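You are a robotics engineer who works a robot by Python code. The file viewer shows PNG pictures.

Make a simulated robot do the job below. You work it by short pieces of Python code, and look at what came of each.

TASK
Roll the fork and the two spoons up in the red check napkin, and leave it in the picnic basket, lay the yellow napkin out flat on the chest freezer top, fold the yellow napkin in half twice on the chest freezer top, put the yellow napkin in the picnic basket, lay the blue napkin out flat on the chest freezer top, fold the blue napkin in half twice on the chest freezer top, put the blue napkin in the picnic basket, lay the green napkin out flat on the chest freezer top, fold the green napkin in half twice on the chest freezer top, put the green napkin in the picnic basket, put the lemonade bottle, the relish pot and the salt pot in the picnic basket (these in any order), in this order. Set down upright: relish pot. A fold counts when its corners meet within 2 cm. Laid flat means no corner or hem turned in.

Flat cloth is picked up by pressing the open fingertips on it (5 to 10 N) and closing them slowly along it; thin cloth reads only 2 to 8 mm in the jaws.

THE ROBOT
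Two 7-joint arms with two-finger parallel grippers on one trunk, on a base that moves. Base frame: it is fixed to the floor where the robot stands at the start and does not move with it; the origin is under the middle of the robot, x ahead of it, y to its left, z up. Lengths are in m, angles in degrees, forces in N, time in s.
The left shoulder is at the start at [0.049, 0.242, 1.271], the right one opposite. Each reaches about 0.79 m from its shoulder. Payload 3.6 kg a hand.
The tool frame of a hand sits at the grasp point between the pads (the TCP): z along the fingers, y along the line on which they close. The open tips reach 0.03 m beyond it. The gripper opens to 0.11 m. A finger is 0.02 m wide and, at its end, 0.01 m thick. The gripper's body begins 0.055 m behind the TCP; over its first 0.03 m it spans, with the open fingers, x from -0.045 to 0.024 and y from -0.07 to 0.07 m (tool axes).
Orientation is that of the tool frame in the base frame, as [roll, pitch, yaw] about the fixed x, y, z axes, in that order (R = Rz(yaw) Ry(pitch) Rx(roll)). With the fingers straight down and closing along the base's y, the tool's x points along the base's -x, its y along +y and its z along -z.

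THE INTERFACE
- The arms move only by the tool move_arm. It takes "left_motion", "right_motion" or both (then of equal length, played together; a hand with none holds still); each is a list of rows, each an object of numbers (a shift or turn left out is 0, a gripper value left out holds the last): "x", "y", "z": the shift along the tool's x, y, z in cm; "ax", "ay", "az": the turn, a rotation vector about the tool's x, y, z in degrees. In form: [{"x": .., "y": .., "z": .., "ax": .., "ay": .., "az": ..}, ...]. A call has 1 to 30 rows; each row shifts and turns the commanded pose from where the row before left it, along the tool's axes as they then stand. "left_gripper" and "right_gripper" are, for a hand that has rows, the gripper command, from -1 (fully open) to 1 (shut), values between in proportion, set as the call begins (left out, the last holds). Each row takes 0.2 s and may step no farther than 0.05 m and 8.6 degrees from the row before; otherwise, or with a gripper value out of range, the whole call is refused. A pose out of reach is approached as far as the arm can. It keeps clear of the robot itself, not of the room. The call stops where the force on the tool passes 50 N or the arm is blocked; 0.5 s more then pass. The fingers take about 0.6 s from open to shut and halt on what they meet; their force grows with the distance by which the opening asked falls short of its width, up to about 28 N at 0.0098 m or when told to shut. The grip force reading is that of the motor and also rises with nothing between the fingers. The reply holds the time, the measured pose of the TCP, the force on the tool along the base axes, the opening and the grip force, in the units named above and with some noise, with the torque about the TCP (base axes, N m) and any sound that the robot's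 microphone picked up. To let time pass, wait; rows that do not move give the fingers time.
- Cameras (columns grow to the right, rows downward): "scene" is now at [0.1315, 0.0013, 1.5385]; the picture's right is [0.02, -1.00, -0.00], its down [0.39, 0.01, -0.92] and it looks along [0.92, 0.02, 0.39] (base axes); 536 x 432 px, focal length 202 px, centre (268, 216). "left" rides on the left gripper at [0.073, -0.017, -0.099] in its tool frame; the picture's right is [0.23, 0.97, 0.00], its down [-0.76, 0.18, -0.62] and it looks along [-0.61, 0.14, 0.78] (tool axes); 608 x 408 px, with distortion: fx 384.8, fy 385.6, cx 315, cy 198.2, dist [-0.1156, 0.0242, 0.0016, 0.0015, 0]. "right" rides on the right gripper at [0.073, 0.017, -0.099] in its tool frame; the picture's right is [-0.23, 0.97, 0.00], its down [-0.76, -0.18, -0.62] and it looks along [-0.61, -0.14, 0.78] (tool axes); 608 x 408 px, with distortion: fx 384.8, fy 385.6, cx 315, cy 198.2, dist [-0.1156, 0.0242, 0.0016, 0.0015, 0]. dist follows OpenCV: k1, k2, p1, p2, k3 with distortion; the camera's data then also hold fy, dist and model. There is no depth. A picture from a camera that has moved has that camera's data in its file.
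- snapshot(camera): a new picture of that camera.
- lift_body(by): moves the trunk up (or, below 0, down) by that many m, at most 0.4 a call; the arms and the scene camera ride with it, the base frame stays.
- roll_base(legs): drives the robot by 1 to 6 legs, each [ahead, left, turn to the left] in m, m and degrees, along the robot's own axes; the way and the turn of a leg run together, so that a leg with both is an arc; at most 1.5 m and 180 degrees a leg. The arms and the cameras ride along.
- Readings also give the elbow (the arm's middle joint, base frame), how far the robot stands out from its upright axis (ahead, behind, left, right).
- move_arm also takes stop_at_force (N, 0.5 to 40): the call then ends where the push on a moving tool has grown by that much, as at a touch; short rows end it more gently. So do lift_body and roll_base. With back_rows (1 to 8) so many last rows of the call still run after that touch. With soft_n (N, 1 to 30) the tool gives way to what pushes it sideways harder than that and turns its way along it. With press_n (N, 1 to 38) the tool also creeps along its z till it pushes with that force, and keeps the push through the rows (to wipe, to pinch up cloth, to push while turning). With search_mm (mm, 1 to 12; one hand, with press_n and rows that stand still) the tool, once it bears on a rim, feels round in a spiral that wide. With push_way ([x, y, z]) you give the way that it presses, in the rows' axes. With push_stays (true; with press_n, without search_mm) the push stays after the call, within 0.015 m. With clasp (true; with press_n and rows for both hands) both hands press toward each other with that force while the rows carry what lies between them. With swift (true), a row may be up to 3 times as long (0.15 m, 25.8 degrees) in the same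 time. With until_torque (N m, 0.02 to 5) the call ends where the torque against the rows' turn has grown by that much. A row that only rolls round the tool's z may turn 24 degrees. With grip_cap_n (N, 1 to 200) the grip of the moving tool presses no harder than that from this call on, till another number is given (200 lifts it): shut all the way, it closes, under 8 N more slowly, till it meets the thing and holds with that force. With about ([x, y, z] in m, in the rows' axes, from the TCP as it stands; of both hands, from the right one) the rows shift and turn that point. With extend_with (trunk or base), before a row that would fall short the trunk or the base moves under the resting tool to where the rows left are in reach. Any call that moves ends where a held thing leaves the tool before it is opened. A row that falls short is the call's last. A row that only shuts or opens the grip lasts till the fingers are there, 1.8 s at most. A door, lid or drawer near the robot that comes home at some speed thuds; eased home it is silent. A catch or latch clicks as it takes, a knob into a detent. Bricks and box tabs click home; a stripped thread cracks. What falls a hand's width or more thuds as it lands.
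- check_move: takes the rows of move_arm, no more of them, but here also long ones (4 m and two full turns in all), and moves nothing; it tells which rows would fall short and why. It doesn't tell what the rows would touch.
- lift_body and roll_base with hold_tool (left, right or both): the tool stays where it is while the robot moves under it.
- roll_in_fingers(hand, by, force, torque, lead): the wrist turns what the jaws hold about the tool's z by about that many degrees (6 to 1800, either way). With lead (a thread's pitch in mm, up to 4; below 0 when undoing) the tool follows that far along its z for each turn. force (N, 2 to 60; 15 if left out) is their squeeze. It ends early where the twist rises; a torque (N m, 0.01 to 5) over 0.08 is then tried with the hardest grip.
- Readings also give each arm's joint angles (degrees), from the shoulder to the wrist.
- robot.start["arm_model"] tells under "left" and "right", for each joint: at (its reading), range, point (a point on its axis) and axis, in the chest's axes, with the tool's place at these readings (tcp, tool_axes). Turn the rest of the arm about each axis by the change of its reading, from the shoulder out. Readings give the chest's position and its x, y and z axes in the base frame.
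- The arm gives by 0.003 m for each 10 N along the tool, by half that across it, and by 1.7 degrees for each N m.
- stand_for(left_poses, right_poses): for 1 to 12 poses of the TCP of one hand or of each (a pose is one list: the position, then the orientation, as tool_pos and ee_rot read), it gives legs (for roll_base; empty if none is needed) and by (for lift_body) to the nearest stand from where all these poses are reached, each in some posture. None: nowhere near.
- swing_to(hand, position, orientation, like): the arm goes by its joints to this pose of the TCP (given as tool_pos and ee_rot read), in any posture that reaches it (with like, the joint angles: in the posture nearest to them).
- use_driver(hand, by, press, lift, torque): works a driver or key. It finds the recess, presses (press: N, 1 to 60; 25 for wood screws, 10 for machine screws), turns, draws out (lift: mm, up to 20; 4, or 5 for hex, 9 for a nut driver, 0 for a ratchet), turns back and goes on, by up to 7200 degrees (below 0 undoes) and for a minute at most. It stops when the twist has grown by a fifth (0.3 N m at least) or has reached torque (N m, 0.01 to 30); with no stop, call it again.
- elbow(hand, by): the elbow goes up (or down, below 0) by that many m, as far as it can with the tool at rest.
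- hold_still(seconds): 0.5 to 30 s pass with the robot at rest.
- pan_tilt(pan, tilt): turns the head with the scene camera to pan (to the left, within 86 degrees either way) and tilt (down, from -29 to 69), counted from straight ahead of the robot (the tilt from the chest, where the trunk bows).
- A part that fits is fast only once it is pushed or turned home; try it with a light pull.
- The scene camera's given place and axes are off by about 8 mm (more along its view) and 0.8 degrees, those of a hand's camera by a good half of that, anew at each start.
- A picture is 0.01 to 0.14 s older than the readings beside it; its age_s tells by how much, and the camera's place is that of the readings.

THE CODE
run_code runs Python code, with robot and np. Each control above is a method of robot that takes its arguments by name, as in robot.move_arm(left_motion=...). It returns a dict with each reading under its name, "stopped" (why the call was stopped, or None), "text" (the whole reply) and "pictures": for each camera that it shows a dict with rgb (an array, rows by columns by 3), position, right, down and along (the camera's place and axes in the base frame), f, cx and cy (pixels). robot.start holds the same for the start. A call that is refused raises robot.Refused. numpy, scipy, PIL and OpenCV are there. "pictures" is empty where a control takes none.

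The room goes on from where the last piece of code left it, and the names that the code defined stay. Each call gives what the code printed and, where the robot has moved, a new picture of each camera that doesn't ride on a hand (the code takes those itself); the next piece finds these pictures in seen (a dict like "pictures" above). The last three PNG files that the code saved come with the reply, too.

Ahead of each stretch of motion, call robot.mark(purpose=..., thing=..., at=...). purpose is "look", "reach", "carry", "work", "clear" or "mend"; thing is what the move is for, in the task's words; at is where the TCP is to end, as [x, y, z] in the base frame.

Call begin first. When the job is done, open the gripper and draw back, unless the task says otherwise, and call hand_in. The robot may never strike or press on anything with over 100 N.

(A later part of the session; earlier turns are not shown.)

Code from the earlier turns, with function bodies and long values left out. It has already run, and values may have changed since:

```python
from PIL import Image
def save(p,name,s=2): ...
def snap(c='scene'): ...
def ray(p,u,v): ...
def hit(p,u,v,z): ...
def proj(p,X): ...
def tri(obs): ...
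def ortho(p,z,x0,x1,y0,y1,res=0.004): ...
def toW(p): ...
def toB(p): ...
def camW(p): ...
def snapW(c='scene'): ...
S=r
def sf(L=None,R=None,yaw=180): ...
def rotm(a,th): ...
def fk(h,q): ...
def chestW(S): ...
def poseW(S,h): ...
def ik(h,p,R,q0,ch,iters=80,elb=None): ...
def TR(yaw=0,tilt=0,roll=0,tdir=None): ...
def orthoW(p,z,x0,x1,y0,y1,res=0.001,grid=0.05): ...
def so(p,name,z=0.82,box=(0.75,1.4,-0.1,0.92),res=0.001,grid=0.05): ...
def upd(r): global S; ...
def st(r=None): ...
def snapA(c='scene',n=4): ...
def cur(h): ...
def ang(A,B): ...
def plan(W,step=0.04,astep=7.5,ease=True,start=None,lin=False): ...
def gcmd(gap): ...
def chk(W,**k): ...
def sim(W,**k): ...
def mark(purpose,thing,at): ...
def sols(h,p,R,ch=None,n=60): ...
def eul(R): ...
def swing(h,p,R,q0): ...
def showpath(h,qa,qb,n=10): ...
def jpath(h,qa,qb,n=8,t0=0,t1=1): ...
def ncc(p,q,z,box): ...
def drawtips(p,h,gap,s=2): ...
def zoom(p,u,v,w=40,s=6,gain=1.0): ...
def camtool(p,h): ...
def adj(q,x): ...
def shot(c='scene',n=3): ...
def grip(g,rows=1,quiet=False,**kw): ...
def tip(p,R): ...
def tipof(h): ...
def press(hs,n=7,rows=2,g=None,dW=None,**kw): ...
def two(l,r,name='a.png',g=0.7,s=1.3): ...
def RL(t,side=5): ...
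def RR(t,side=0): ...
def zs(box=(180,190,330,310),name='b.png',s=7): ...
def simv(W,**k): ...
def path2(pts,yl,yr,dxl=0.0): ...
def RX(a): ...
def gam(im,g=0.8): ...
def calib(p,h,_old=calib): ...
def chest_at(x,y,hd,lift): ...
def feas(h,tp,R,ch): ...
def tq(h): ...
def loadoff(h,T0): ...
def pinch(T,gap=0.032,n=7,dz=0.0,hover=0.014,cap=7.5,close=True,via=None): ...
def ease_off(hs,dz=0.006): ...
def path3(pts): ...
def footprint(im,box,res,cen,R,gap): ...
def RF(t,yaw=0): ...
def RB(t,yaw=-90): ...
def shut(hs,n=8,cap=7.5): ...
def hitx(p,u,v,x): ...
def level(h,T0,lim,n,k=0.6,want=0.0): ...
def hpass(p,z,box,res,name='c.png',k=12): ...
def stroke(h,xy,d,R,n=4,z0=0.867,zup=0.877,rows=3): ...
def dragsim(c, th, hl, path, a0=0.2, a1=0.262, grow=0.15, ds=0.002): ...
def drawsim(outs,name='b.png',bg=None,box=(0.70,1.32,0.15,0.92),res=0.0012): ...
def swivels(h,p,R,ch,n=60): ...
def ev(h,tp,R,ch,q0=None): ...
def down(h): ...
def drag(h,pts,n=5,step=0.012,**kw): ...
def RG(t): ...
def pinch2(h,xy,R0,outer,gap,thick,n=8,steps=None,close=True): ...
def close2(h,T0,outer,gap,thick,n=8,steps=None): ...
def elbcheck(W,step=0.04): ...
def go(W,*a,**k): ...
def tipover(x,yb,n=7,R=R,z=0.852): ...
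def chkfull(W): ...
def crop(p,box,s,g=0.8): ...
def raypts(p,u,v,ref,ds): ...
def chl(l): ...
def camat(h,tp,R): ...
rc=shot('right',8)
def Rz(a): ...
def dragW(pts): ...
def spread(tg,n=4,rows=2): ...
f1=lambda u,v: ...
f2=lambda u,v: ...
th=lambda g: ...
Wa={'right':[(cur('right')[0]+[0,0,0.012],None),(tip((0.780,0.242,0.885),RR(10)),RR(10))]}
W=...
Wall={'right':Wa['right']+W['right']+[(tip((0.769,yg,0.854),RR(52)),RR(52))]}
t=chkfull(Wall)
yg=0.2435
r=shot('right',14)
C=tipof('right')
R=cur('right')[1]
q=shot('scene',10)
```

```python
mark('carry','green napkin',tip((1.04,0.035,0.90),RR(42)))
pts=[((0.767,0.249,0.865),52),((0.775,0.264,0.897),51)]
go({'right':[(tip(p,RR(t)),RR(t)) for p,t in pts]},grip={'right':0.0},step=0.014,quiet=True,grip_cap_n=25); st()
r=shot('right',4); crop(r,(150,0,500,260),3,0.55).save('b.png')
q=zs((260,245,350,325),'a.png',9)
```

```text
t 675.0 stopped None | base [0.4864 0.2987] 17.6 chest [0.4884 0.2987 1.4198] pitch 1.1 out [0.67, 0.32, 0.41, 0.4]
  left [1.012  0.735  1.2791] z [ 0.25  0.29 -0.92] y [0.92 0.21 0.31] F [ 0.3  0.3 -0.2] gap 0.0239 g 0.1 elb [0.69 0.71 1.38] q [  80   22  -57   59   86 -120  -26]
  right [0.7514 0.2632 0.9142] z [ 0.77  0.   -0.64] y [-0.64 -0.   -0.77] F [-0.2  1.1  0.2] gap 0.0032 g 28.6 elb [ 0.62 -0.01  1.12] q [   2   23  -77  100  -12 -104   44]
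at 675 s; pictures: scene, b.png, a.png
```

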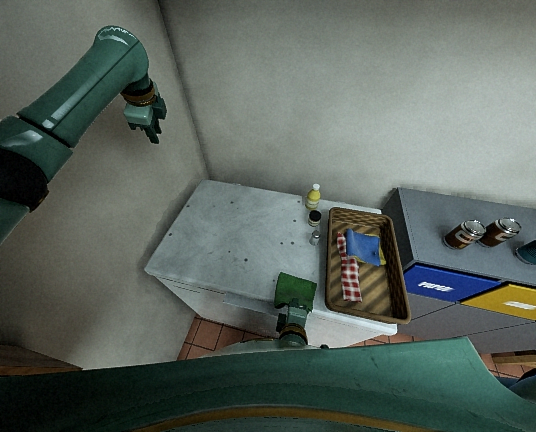

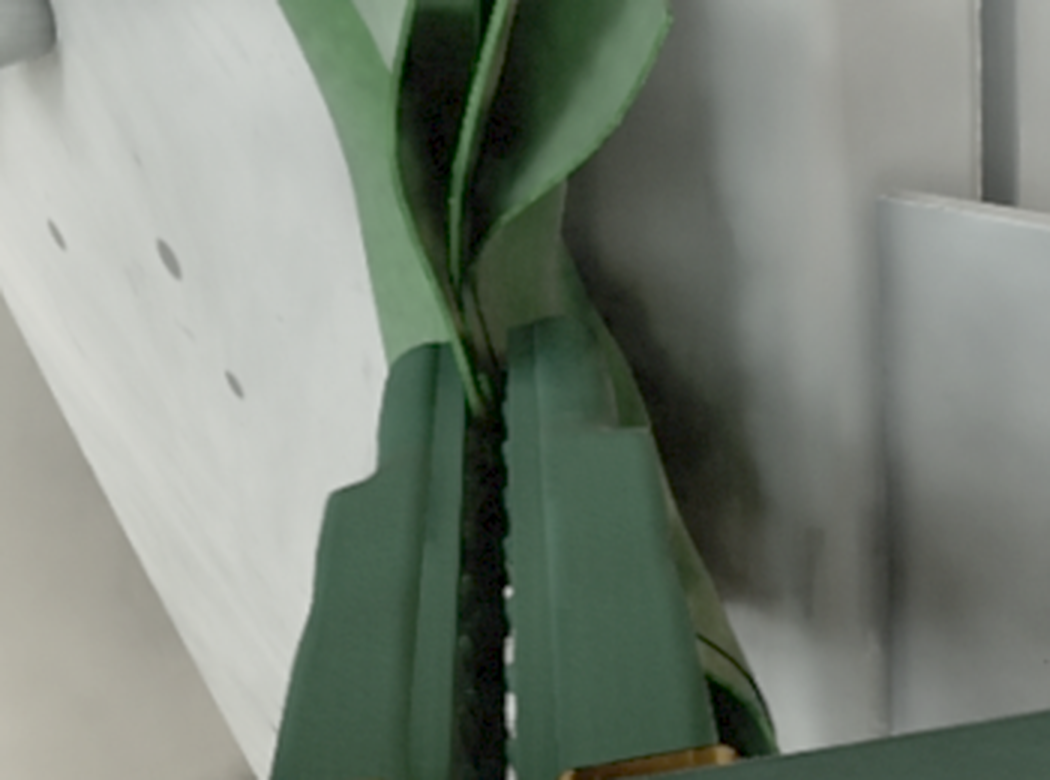

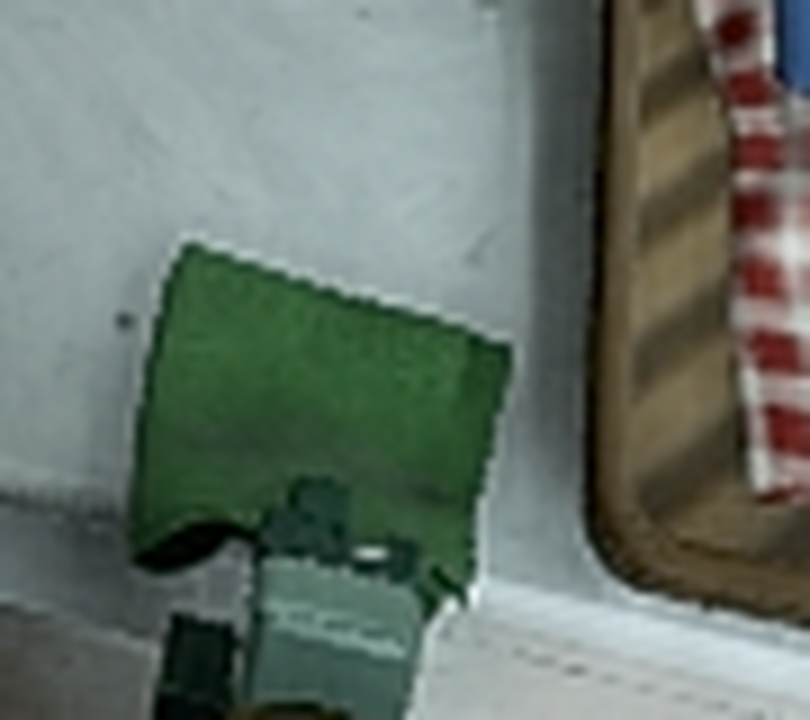

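```python
pts=[((0.81,0.272,0.965),50),((0.87,0.24,1.04),48),((0.97,0.13,1.06),46),((1.08,0.05,1.04),45),((1.125,0.033,1.003),45)]
W={'right':[(tip(p,RR(t)),RR(t)) for p,t in pts]}
t=chkfull(W); print(t); simv(W)
if 'every row' in t:
    go(W,step=0.022,quiet=True,hold=2); st()
    r=shot('right',2); crop(r,(0,0,608,408),2,0.6).save('b.png')
    q=zs((310,180,420,290),'a.png',8)
```

```text
every row is in reach
right err 0.0 q [ 26.  56. -48.  88.  31. -53. -12.] elb [ 0.75 -0.13  1.25] maxY -0.013 minZ 1.122 margin j4 13
t 680.7 stopped None | base [0.4864 0.2987] 17.6 chest [0.4884 0.2985 1.4196] pitch 1.1 out [0.67, 0.32, 0.41, 0.56]
  left [1.0121 0.7349 1.2792] z [ 0.25  0.29 -0.92] y [0.92 0.21 0.31] F [ 0.3  0.1 -0.3] gap 0.0239 g 0.0 elb [0.69 0.71 1.38] q [  80   22  -57   59   86 -120  -26]
  right [1.1037 0.0333 1.0233] z [ 0.71  0.   -0.71] y [-0.71  0.   -0.71] F [-0.3  1.4  0.2] gap 0.0032 g 28.0 elb [ 0.75 -0.13  1.25] q [ 26  56 -47  88  31 -53 -12]
at 681 s; pictures: scene, b.png, a.png
```

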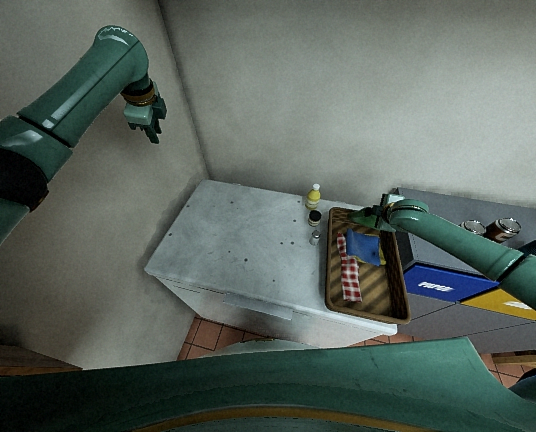

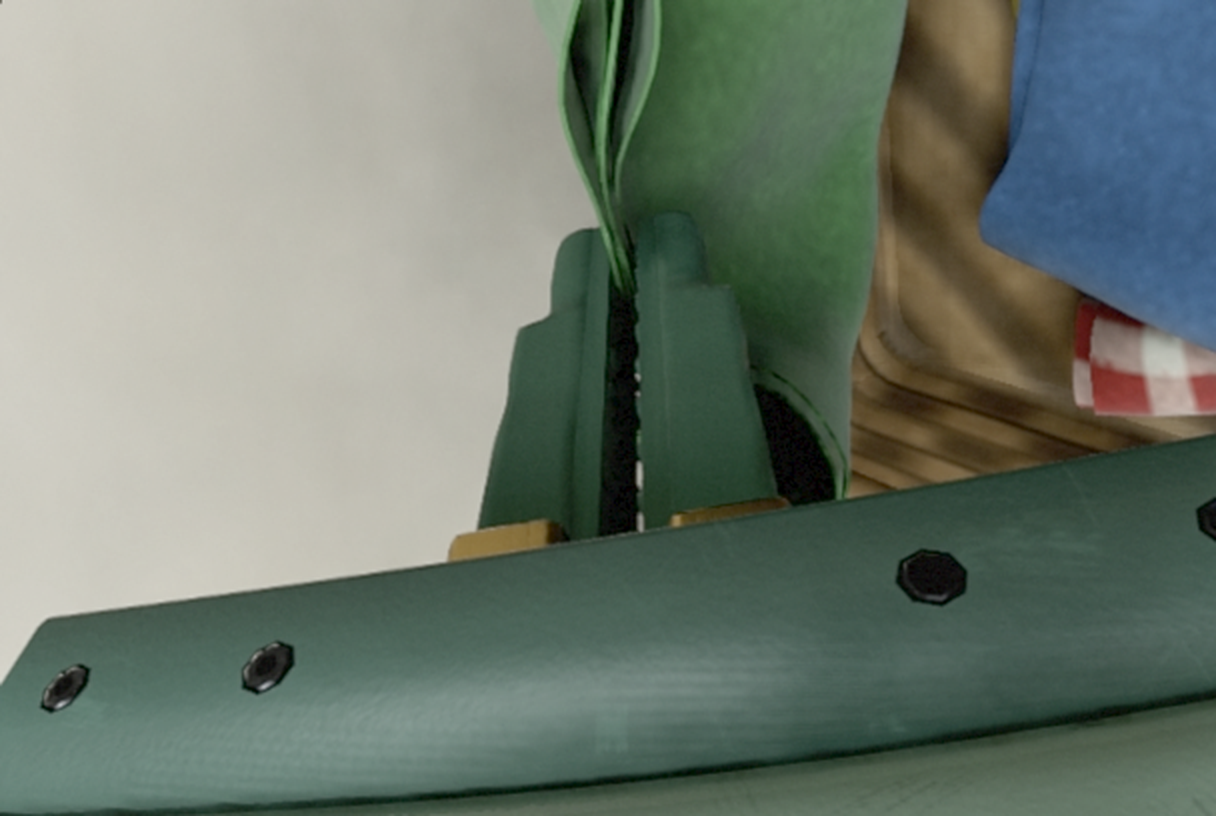

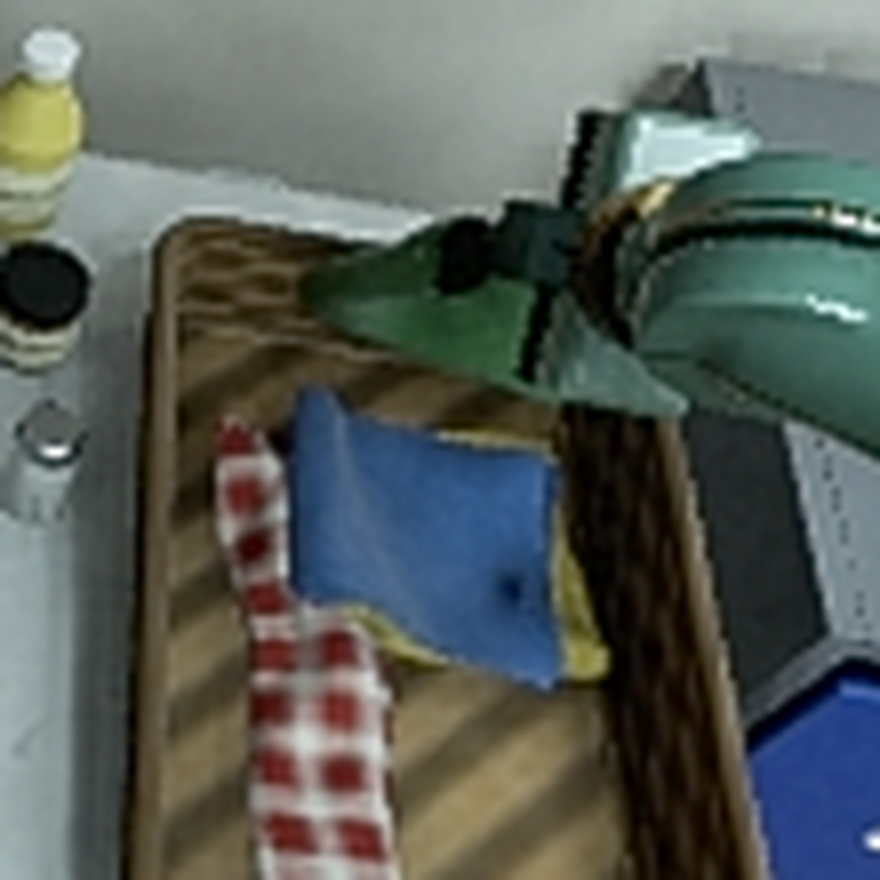

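```python
yb=0.033
pts=[((1.123,yb,0.981),45),((1.095,yb,0.973),45),((1.068,yb,0.959),45),((1.045,yb,0.938),44),((1.031,yb,0.918),43)]
W={'right':[(tip(p,RR(t)),RR(t)) for p,t in pts]}
go(W,step=0.012,quiet=True,hold=1); st()
r=shot('right',2); crop(r,(0,0,608,408),2,0.6).save('b.png')
q=zs((310,180,420,290),'a.png',8)
```

```text
t 684.2 stopped None | base [0.4864 0.2987] 17.6 chest [0.4885 0.2985 1.4202] pitch 1.1 out [0.67, 0.32, 0.41, 0.56]
  left [1.0121 0.7348 1.2791] z [ 0.25  0.29 -0.92] y [0.92 0.21 0.31] F [ 0.3  0.2 -0.5] gap 0.0239 g 0.0 elb [0.69 0.71 1.38] q [  80   22  -57   59   86 -120  -26]
  right [1.0107 0.0331 0.9397] z [ 0.68 -0.   -0.73] y [-0.73 -0.   -0.68] F [-0.1  0.7 -0.1] gap 0.0032 g 27.9 elb [ 0.7  -0.14  1.22] q [ 10  54 -47  93  12 -51   3]
at 684 s; pictures: scene, b.png, a.png
```

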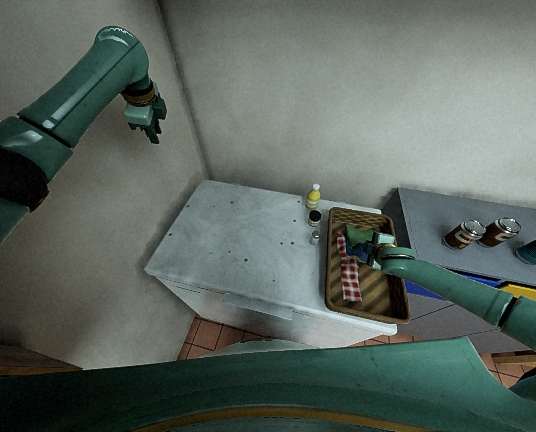

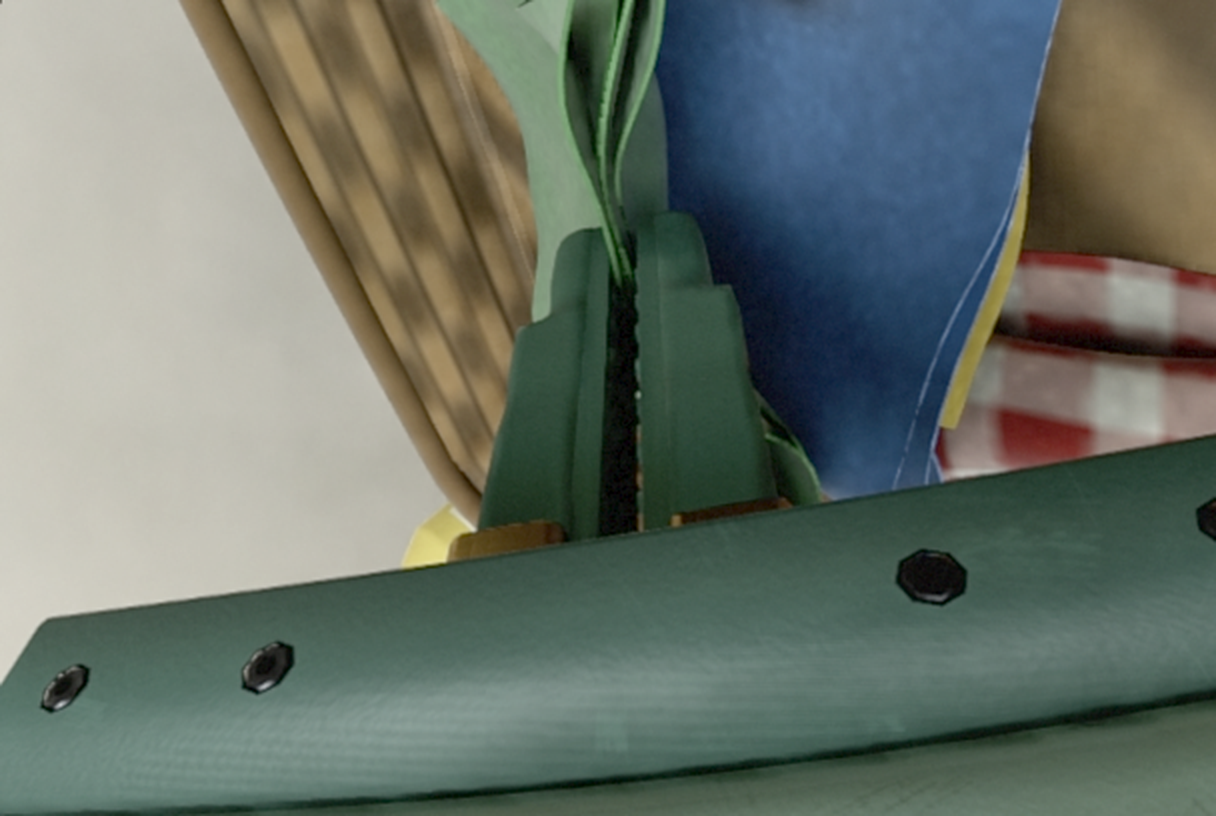

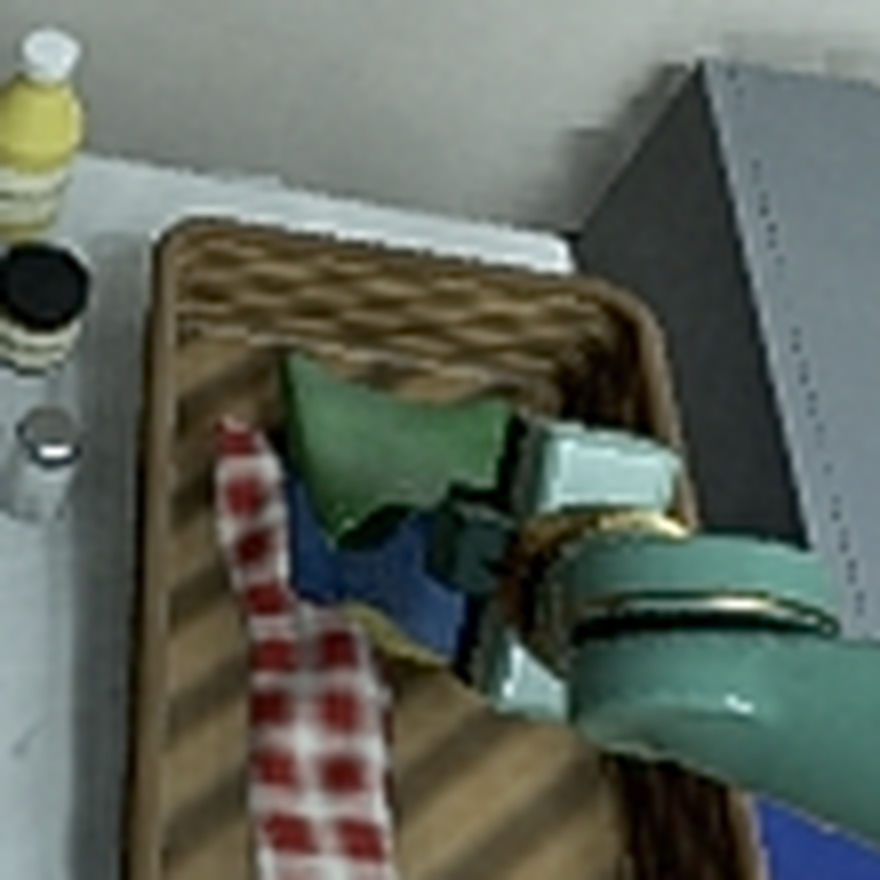

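```python
R=RR(42)
go({'right':[(tip((1.024,0.032,0.906),R),R),(tip((1.019,0.031,0.896),R),R)]},step=0.010,quiet=True)
r=shot('right',2); crop(r,(0,0,608,408),2,0.6).save('c.png'); print(toW(S['right_contact_force']).round(1))
mark('clear','green napkin',(0.96,0.04,1.0))
grip({'right':0.017},rows=2,quiet=True)
p,_=cur('right'); R2=TR(50,18,tdir=0); R3=TR(30,8,tdir=0)
go({'right':[(p+[-0.018,0,0.012],R),(p+[-0.032,0,0.028],R),(tip((0.975,0.04,0.96),R2),R2),(tip((0.975,0.055,0.985),R3),R3)]},step=0.018,quiet=True,hold=2); st()
rb=shot('right',6); crop(rb,(0,0,608,408),2,0.6).save('b.png')
Image.fromarray((255*(orthoW(rb,0.882,0.95,1.17,-0.06,0.16,0.00025,0.02)/255.)**0.65).astype(np.uint8)).save('a.png')
```

```text
[-0.4  0.6 -0.2]
t 689.4 stopped None | base [0.4864 0.2987] 17.6 chest [0.4884 0.2984 1.4202] pitch 1.1 out [0.67, 0.32, 0.41, 0.56]
  left [1.0121 0.7347 1.2792] z [ 0.25  0.29 -0.92] y [0.92 0.21 0.31] F [ 0.2  0.3 -0.5] gap 0.0239 g 0.1 elb [0.69 0.71 1.38] q [  80   22  -57   59   86 -120  -26]
  right [0.9703 0.055  1.0149] z [ 0.14  0.   -0.99] y [-0.5   0.87 -0.07] F [-0.2  0.1 -0.7] gap 0.0172 g 0.0 elb [ 0.73 -0.14  1.24] q [ 19  55 -35 102  78 -96  46]
at 689 s; pictures: scene, c.png, b.png, a.png
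```

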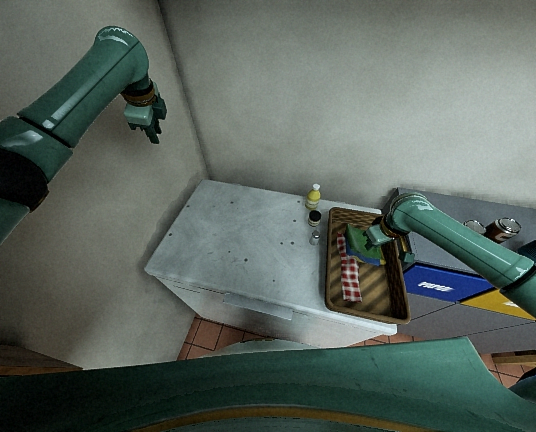

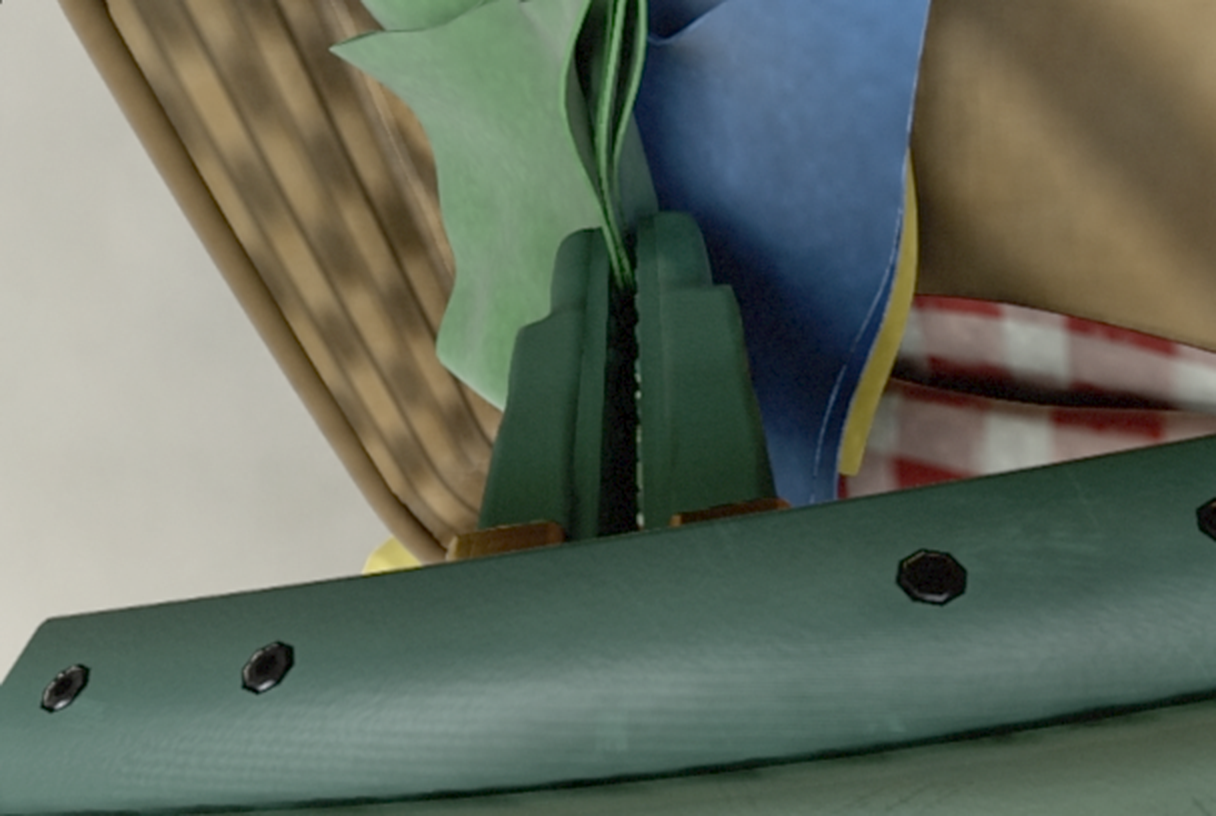

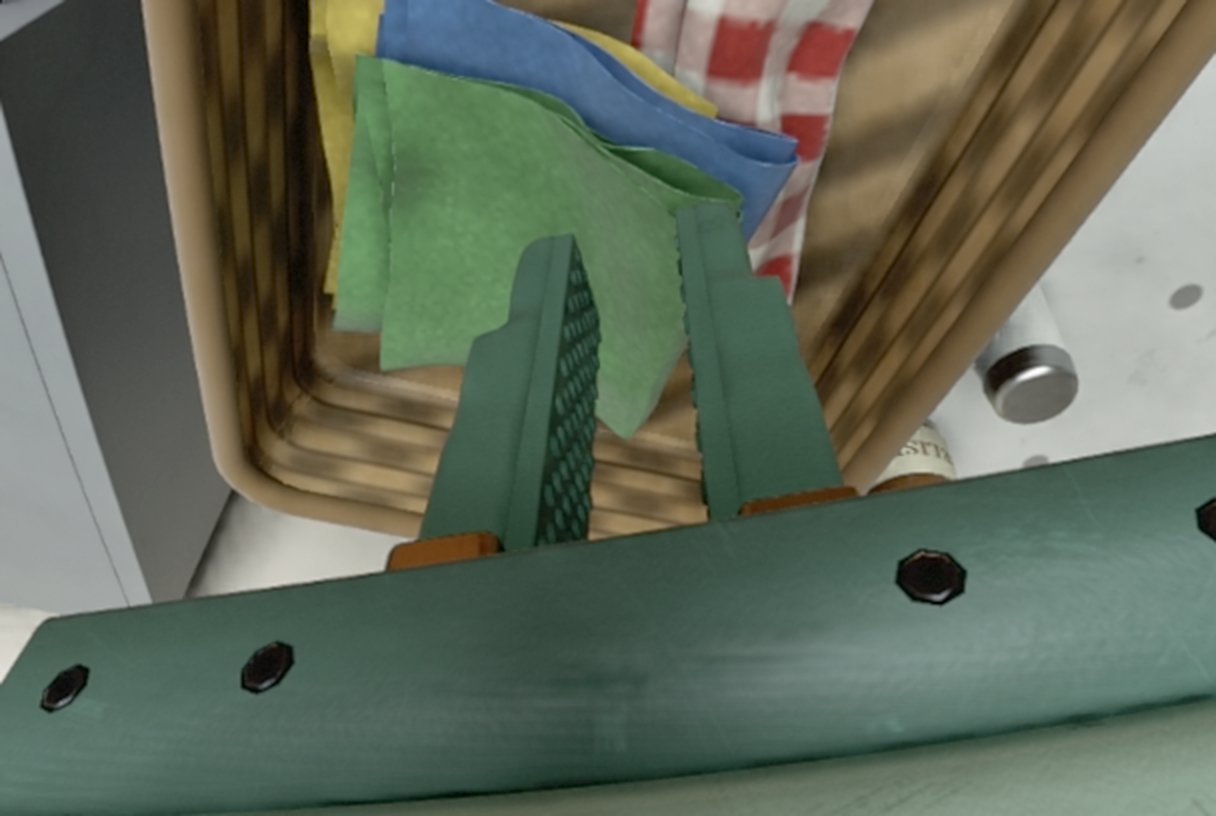

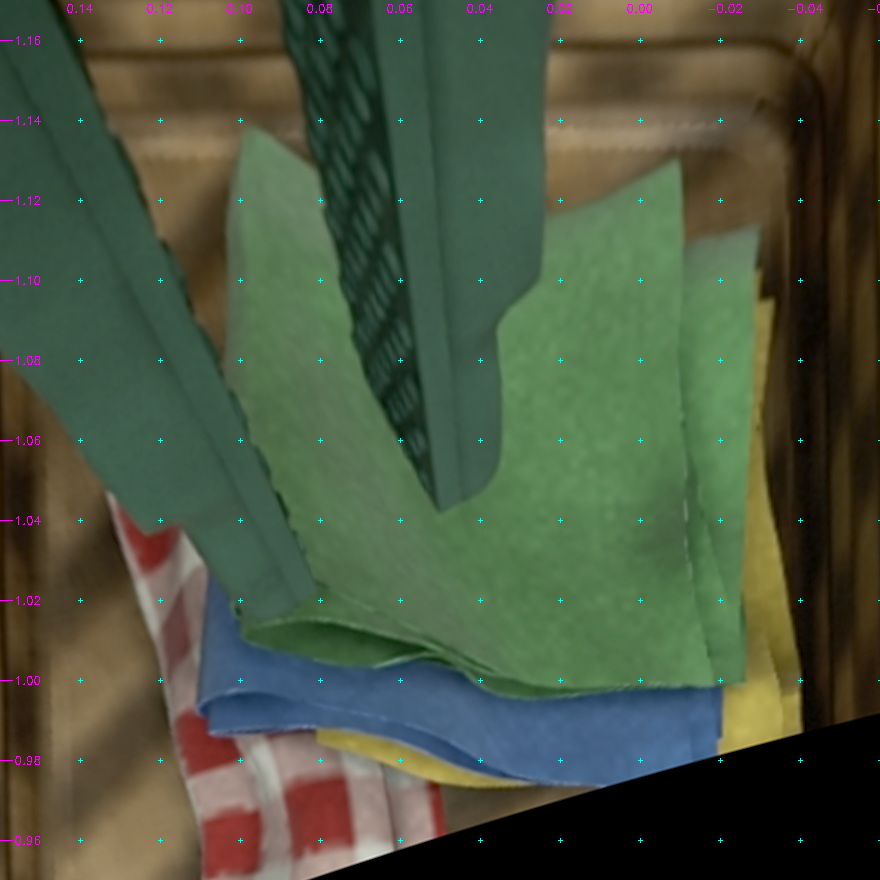

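```python
crop(rb,(460,130,560,250),8,0.7).save('a.png'); crop(rc,(420,140,520,250),8,0.7).save('b.png')
q=shot('scene',12); crop(q,(295,178,335,252),12,0.8).save('c.png')
print(rb['position'],rc['position'],q['position'])
```

```text
[0.8907 0.0336 1.1013] [0.9035 0.118  1.1157] [0.5781 0.3121 1.561 ]
at 689 s; pictures: a.png, b.png, c.png
```

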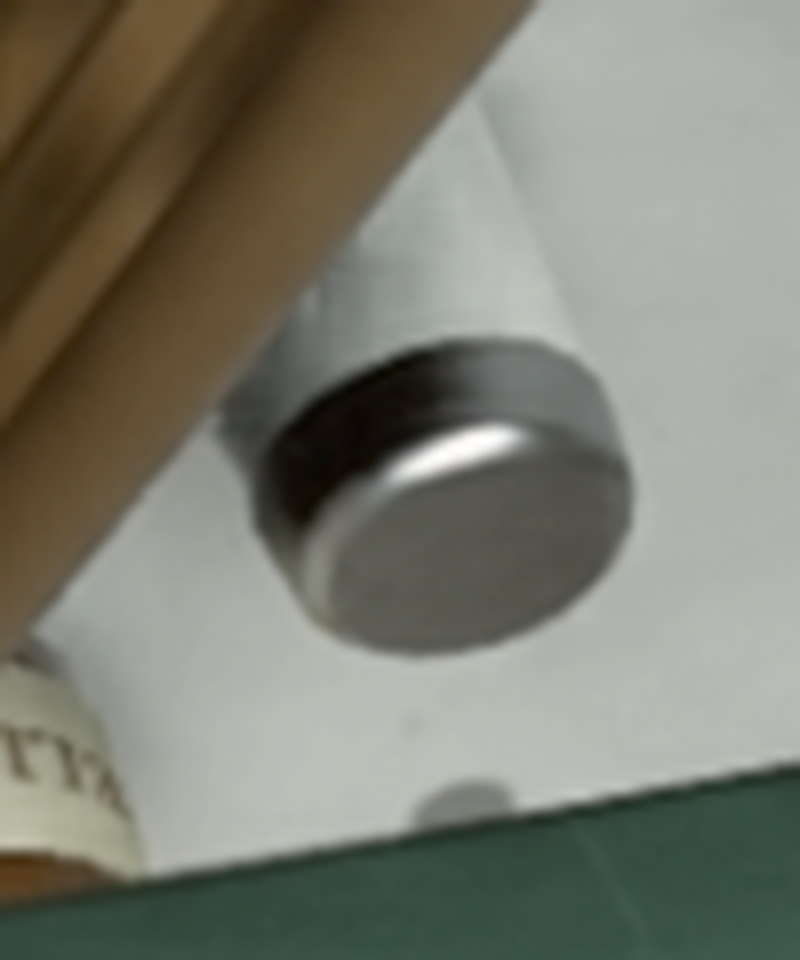

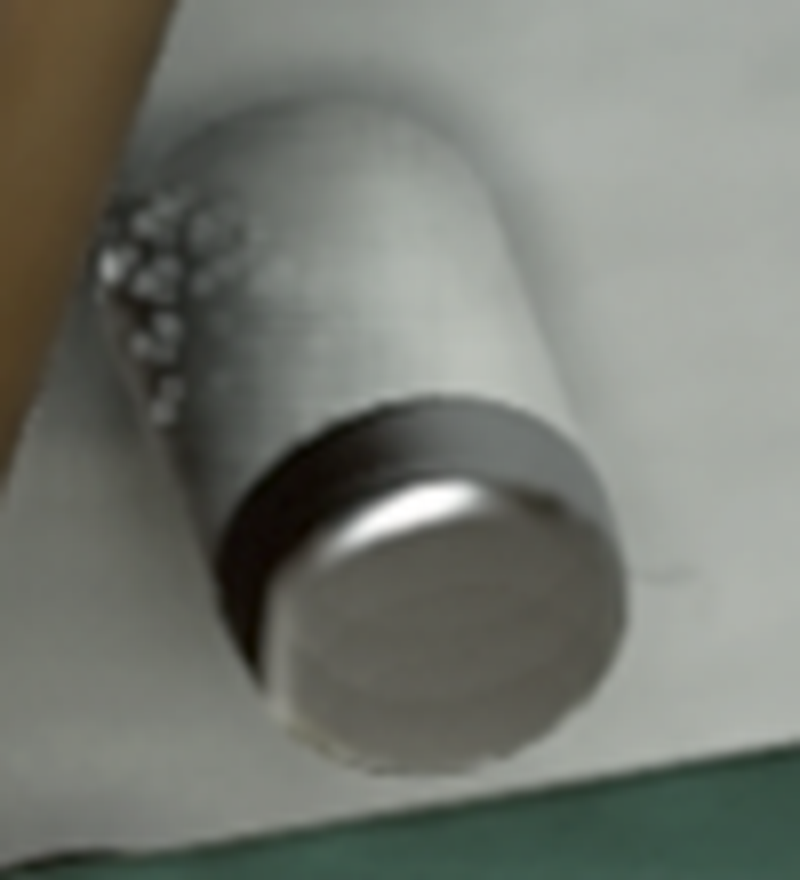

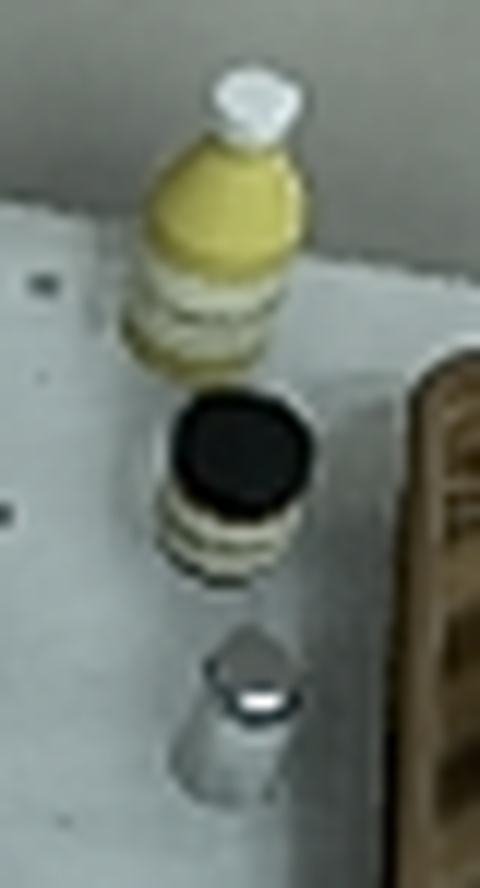

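```python
sA=(rb,460+466/8-.5,130+540/8-.5); sB=(rc,420+447/8-.5,140+628/8-.5); sQ=(q,295+255/12-.5,178+665/12-.5)
print('salt top',tri([sA,sB]),tri([sA,sQ]))
print('salt base',hit(rc,420+305/8-.5,140+245/8-.5,0.851))
o,d=ray(*sB); X=tri([sA,sB])[0]; print('dia',np.linalg.norm(X-o)*np.linalg.norm(ray(rc,420+262/8,140+690/8)[1]-ray(rc,420+628/8,140+575/8)[1]))
# scene: relish, bottle
for nm,top,base in [('relish',(243,448),(225,525)),('bottle',(258,97),(195,325))]:
    b=hit(q,295+base[0]/12-.5,178+base[1]/12-.5,0.851); o,d=ray(q,295+top[0]/12-.5,178+top[1]/12-.5); s=((b-o)[:2]@d[:2])/(d[:2]@d[:2]); print(nm,b,o+d*s)
qR=np.array(S['right_joint angles'],float)
for l_ in (0.15,0.10,0.05,0.0):
    ch=chl(l_); print('lift',l_)
    for nm,tp,R in [('salt',(1.035,0.228,0.875),TR(0)),('salt20',(1.035,0.228,0.875),TR(0,20)),('rel',(1.125,0.245,0.875),TR(0)),('rel20',(1.135,0.245,0.875),TR(0,20)),('rel30',(1.135,0.245,0.875),TR(0,30)),('bot30',(1.23,0.265,0.90),TR(0,30)),('bot45',(1.236,0.265,0.90),TR(0,45)),('bot55',(1.24,0.265,0.905),TR(0,55)),
                    ('put0',(0.83,0.0,0.885),TR(0)),('put20',(0.84,0.0,0.885),TR(0,20)),('put30',(0.90,0.0,0.885),TR(0,30)),('put45',(0.955,0.01,0.91),TR(0,45))]:
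        print('  ',nm,ev('right',tp,R,ch,qR))
```

```text
salt top (array([1.0411, 0.2297, 0.9024]), [0.0001, 0.0001]) (array([1.042 , 0.2316, 0.9   ]), [0.0008, 0.0008])
salt base [1.0342 0.2256 0.851 ]
dia 0.031162780183235254
relish [1.1338 0.2419 0.851 ] [1.134  0.2435 0.8955]
bottle [1.2281 0.2627 0.851 ] [1.2279 0.261  0.9723]
lift 0.15
   salt ('ok', array([0.804, 0.09 , 1.202]), array([ 42.,  13., -43.,  43.,  62., -87.,  60.]), 'j2 36')
   salt20 ('ok', array([0.754, 0.041, 1.162]), array([ 28.,  19., -42.,  67.,  38., -77.,  72.]), 'j2 42')
   rel ('NO', array([0.835, 0.141, 1.252]), array([ 59.,   2., -43.,   6.,  57., -70.,  40.]), 'j4 4')
   rel20 ('NO', array([0.825, 0.14 , 1.237]), array([ 55.,   1., -62.,   8.,  57., -47.,  45.]), 'j4 5')
   rel30 ('ok', array([0.803, 0.124, 1.206]), array([ 44.,   7., -44.,  30.,  25., -49.,  60.]), 'j4 28')
   bot30 ('NO', array([0.835, 0.143, 1.252]), array([ 59.,   2., -83.,   7.,  63., -36.,  52.]), 'j4 4')
   bot45 ('NO', array([0.83 , 0.174, 1.26 ]), array([ 51.,   3., -36.,  16.,  -2., -31.,  64.]), 'j4 14')
   bot55 ('NO', array([0.815, 0.16 , 1.233]), array([ 47.,  -6.,  28.,  16., -89., -16.,  78.]), 'j4 13')
   put0 ('ok', array([ 0.657, -0.179,  1.252]), array([ -8.,  61., -33., 106.,  66., -75.,  72.]), 'j4 38')
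   put20 ('ok', array([ 0.611, -0.188,  1.25 ]), array([-23.,  58., -26., 112.,  31., -60.,  83.]), 'j4 31')
   put30 ('ok', array([ 0.604, -0.167,  1.221]), array([-20.,  51., -22., 105.,  22., -54.,  78.]), 'j4 38')
   put45 ('ok', array([ 0.585, -0.139,  1.19 ]), array([-20.,  42., -15., 102.,   2., -46.,  77.]), 'j4 41')
lift 0.1
   salt ('ok', array([0.809, 0.056, 1.15 ]), array([  40.,   20.,  -42.,   61.,   69., -101.,   72.]), 'j2 42')
   salt20 ('ok', array([0.763, 0.019, 1.118]), array([ 28.,  24., -41.,  81.,  45., -89.,  79.]), 'j2 46')
   rel ('NO', array([0.854, 0.147, 1.219]), array([ 63.,   2., -39.,   7.,  58., -77.,  42.]), 'j4 4')
   rel20 ('ok', array([0.824, 0.099, 1.166]), array([ 46.,  13., -42.,  45.,  44., -73.,  60.]), 'j2 35')
   rel30 ('ok', array([0.801, 0.078, 1.141]), array([ 39.,  15., -41.,  56.,  31., -68.,  67.]), 'j2 38')
   bot30 ('NO', array([0.855, 0.15 , 1.221]), array([ 64.,   2., -67.,   8.,  55., -43.,  48.]), 'j4 5')
   bot45 ('NO', array([0.838, 0.19 , 1.217]), array([ 58.,   4., -67.,  16.,  23., -34.,  73.]), 'j4 14')
   bot55 ('NO', array([0.829, 0.174, 1.194]), array([ 54.,  -5.,  15.,  10., -77., -20.,  81.]), 'j4 7')
   put0 ('ok', array([ 0.674, -0.197,  1.248]), array([-11.,  70., -30., 116.,  70., -75.,  78.]), 'j4 27')
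   put20 ('ok', array([ 0.638, -0.207,  1.25 ]), array([-28.,  68., -23., 123.,  33., -63.,  92.]), 'j4 21')
   put30 ('ok', array([ 0.623, -0.191,  1.215]), array([-25.,  60., -19., 116.,  25., -59.,  86.]), 'j4 27')
   put45 ('ok', array([ 0.599, -0.167,  1.176]), array([-24.,  50., -13., 114.,   7., -54.,  83.]), 'j4 30')
lift 0.05
   salt ('ok', array([0.822, 0.033, 1.106]), array([  42.,   25.,  -43.,   75.,   78., -112.,   83.]), 'j2 47')
   salt20 ('ok', array([0.778, 0.003, 1.077]), array([  30.,   28.,  -41.,   92.,   53., -101.,   86.]), 'j2 50')
   rel ('ok', array([0.87 , 0.132, 1.173]), array([ 61.,  10., -42.,  29.,  69., -94.,  56.]), 'j4 26')
   rel20 ('ok', array([0.831, 0.07 , 1.111]), array([ 45.,  18., -41.,  62.,  50., -88.,  69.]), 'j2 41')
   rel30 ('ok', array([0.809, 0.054, 1.091]), array([ 39.,  20., -40.,  71.,  37., -82.,  73.]), 'j2 43')
   bot30 ('ok', array([0.869, 0.151, 1.178]), array([ 62.,   6., -43.,  24.,  38., -60.,  52.]), 'j4 22')
   bot45 ('ok', array([0.843, 0.116, 1.128]), array([ 51.,  11., -41.,  43.,  16., -54.,  66.]), 'j2 33')
   bot55 ('ok', array([0.827, 0.112, 1.108]), array([ 46.,  11., -39.,  46.,  -3., -48.,  75.]), 'j2 33')
   put0 ('ok', array([ 0.699, -0.209,  1.257]), array([-13.,  81., -27., 126.,  74., -73.,  84.]), 'j4 18')
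   put20 ('ok', array([ 0.689, -0.215,  1.27 ]), array([-33.,  84., -20., 133.,  33., -63., 106.]), 'j4 11')
   put30 ('ok', array([ 0.657, -0.211,  1.223]), array([-31.,  73., -14., 127.,  28., -63.,  97.]), 'j4 17')
   put45 ('ok', array([ 0.621, -0.193,  1.171]), array([-29.,  60.,  -9., 124.,  13., -61.,  92.]), 'j4 19')
lift 0.0
   salt ('ok', array([0.84 , 0.015, 1.071]), array([  45.,   29.,  -44.,   85.,   89., -122.,   94.]), 'j6 41')
   salt20 ('ok', array([ 0.798, -0.008,  1.039]), array([  33.,   31.,  -41.,  102.,   62., -113.,   94.]), 'j4 42')
   rel ('ok', array([0.878, 0.095, 1.112]), array([  59.,   17.,  -42.,   50.,   78., -111.,   71.]), 'j2 39')
   rel20 ('ok', array([0.844, 0.052, 1.067]), array([  47.,   22.,  -40.,   74.,   57., -100.,   76.]), 'j2 45')
   rel30 ('ok', array([0.823, 0.038, 1.048]), array([ 41.,  24., -40.,  82.,  45., -94.,  78.]), 'j2 46')
   bot30 ('ok', array([0.876, 0.11 , 1.11 ]), array([ 59.,  14., -41.,  48.,  43., -79.,  62.]), 'j2 36')
   bot45 ('ok', array([0.851, 0.089, 1.072]), array([ 50.,  16., -40.,  60.,  23., -69.,  69.]), 'j2 39')
   bot55 ('ok', array([0.834, 0.085, 1.054]), array([ 45.,  16., -39.,  63.,   8., -62.,  74.]), 'j2 38')
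   put0 ('ok', array([ 0.733, -0.203,  1.287]), array([-13.,  97., -28., 134.,  77., -63.,  88.]), 'j4 10')
   put20 ('ok', array([ 0.744, -0.197,  1.303]), array([-23., 102., -34., 142.,  29., -59., 123.]), 'j4 2')
   put30 ('ok', array([ 0.74 , -0.201,  1.278]), array([-31.,  97., -21., 136.,  23., -61., 123.]), 'j4 7')
   put45 ('ok', array([ 0.666, -0.214,  1.192]), array([-39.,  75.,  -1., 134.,  16., -66., 106.]), 'j4 10')
at 689 s; pictures: none, as the robot has not moved
```

```python
R=TR(90)
mark('reach','salt pot',(1.037,0.227,0.902))
W={'right':[(tip((1.01,0.16,0.98),TR(62)),TR(62)),(tip((1.037,0.225,0.935),R),R)]}
t=chkfull(W); print(t); simv(W)
go(W,grip={'right':0.052},step=0.03,quiet=True,hold=1); st()
rs=shot('right',4); crop(rs,(0,0,608,408),2,0.7).save('b.png')
bx=(0.97,1.19,0.15,0.33); a=footprint(orthoW(rs,0.905,*bx,0.00025,0.02),bx,0.00025,(1.037,0.227),R,0.052); Image.fromarray((255*(a/255.)**0.7).astype(np.uint8)).save('a.png')
```

```text
every row is in reach
right err 0.0 q [ 44.  22. -49.  60.  74. -99. -17.] elb [0.81 0.05 1.21] maxY 0.049 minZ 1.214 margin j4 44
t 692.2 stopped None | base [0.4864 0.2987] 17.6 chest [0.4886 0.2987 1.4202] pitch 1.1 out [0.67, 0.32, 0.41, 0.42]
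  left [1.0122 0.7349 1.279 ] z [ 0.25  0.29 -0.92] y [0.92 0.21 0.31] F [ 0.3  0.2 -0.3] gap 0.0239 g 0.0 elb [0.69 0.71 1.38] q [  80   22  -57   59   86 -120  -26]
  right [1.0369 0.2246 0.9653] z [ 0.  0. -1.] y [-1.  0. -0.] F [-0.1  0.4 -0.5] gap 0.0523 g 0.0 elb [0.81 0.05 1.22] q [ 44  22 -50  60  75 -99 -17]
at 692 s; pictures: scene, b.png, a.png
```

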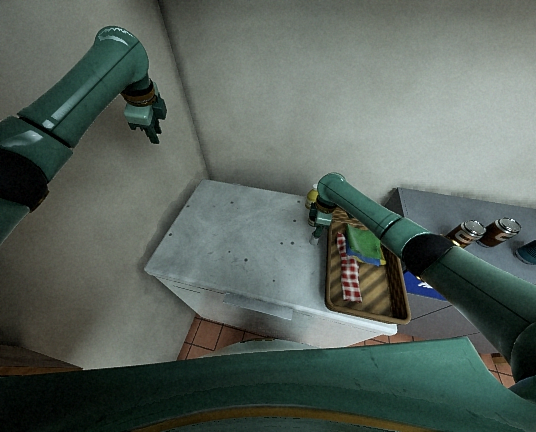

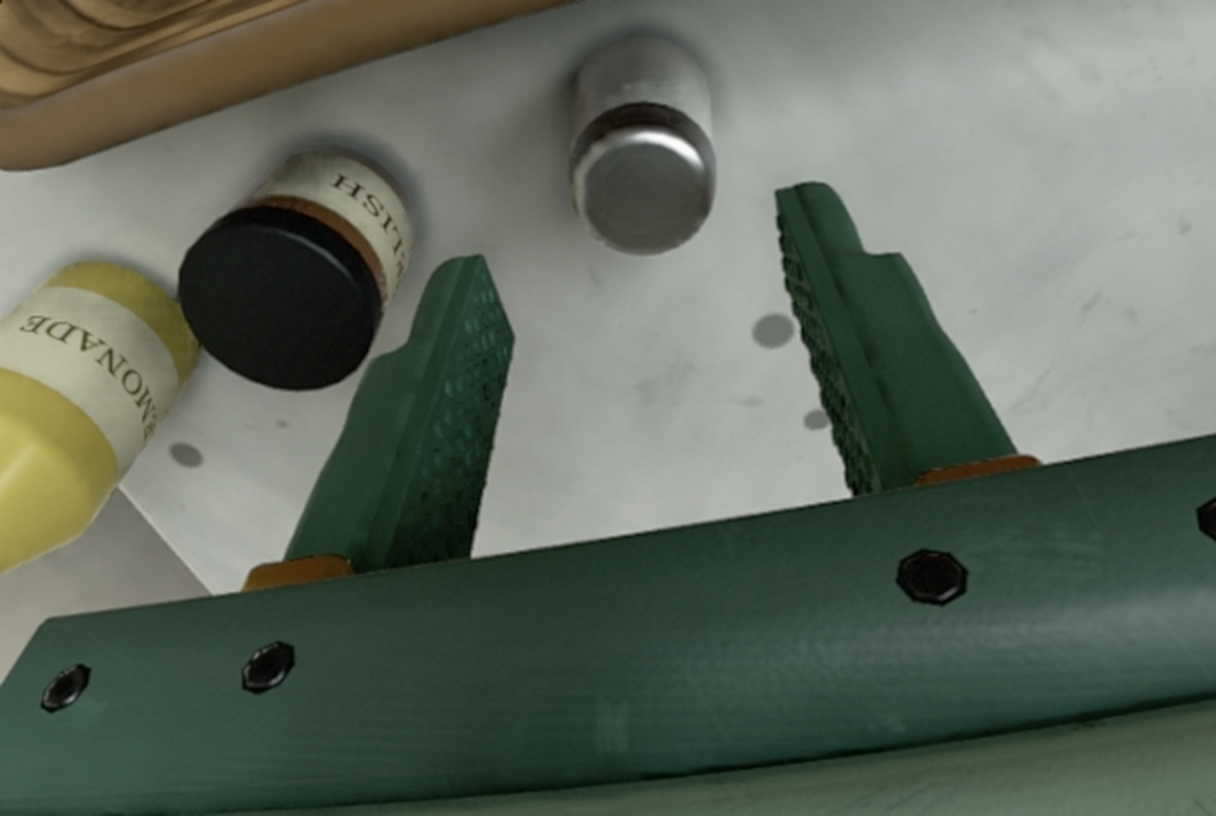

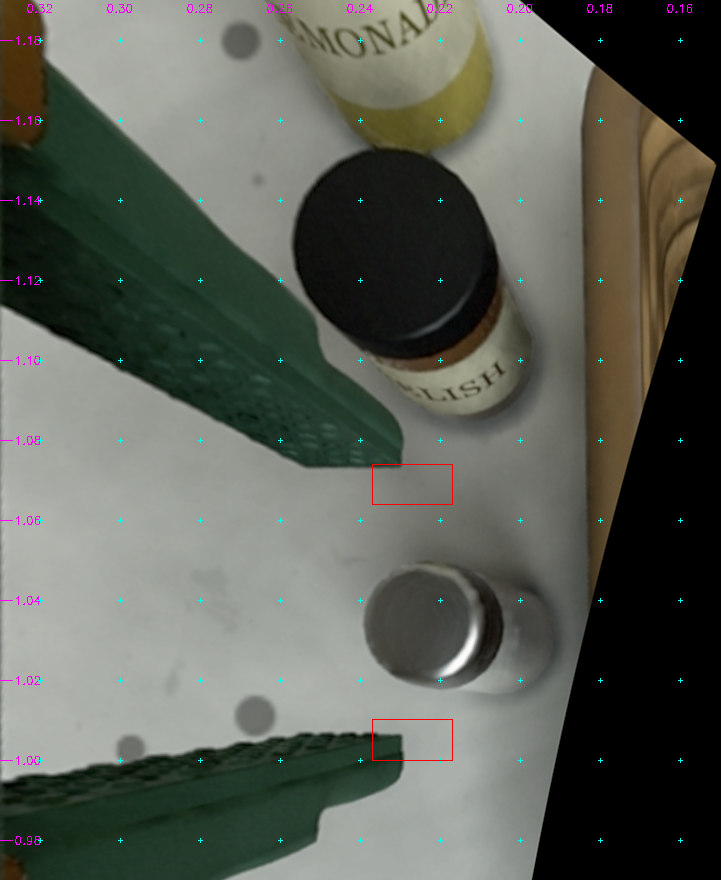

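```python
R=TR(90); zs_=0.878
mark('reach','salt pot',(1.0335,0.221,zs_+0.03))
go({'right':[(tip((1.0335,0.221,0.915),R),R),(tip((1.0335,0.221,zs_),R),R)]},step=0.015,quiet=True,hold=1)
grip({'right':0.0},rows=1,grip_cap_n=14)
r=shot('right',2); crop(r,(0,0,608,408),2,0.7).save('c.png')
assert 0.024<S['right_finger_gap']<0.036
R0_=TR(0)
mark('carry','salt pot',(0.823,0.012,zs_+0.041))
W={'right':[(tip((1.0335,0.221,0.91),R),R),(tip((1.02,0.205,0.975),TR(80)),TR(80)),(tip((0.92,0.10,0.99),TR(35)),TR(35)),(tip((0.845,0.02,0.965),R0_),R0_)]}
t=chkfull(W); print(t); simv(W)
if 'every row' in t:
    go(W,step=0.03,quiet=True,hold=1); st()
    r=shot('right',4); crop(r,(0,0,608,408),2,0.7).save('b.png')
    Image.fromarray((255*(orthoW(r,0.861,0.76,1.02,-0.08,0.14,0.0003,0.02)/255.)**0.65).astype(np.uint8)).save('a.png')
```

```text
t 694.8 stopped None | base [0.4864 0.2987] 17.6 chest [0.4887 0.2986 1.4202] pitch 1.1 out [0.67, 0.32, 0.41, 0.39]
  left [1.0123 0.7349 1.279 ] z [ 0.25  0.29 -0.92] y [0.92 0.21 0.31] F [ 0.4  0.1 -0.5] gap 0.0239 g 0.1 elb [0.69 0.71 1.38] q [  80   22  -57   59   86 -120  -26]
  right [1.0337 0.2212 0.9077] z [-0.  0. -1.] y [-1.  0.  0.] F [-0.1  0.6 -0.8] gap 0.0336 g 12.3 elb [0.81 0.07 1.21] q [ 43  17 -51  46  69 -86 -28]
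every row is in reach
right err 0.0001 q [ -3.  69. -31. 118.  77. -86.  82.] elb [ 0.68 -0.19  1.29] maxY 0.062 minZ 1.208 margin j4 26
t 698.4 stopped None | base [0.4864 0.2987] 17.6 chest [0.4883 0.2984 1.4202] pitch 1.1 out [0.67, 0.32, 0.41, 0.6]
  left [1.012  0.7348 1.2792] z [ 0.25  0.29 -0.92] y [0.92 0.21 0.31] F [ 0.2  0.  -0.4] gap 0.0239 g 0.1 elb [0.69 0.71 1.38] q [  80   22  -57   59   86 -119  -26]
  right [0.8456 0.0202 0.9954] z [ 0.  0. -1.] y [-0.  1.  0.] F [-0.2  0.6 -1. ] gap 0.0336 g 11.9 elb [ 0.69 -0.19  1.3 ] q [ -1  70 -35 118  77 -84  82]
at 698 s; pictures: scene, c.png, b.png, a.png
```

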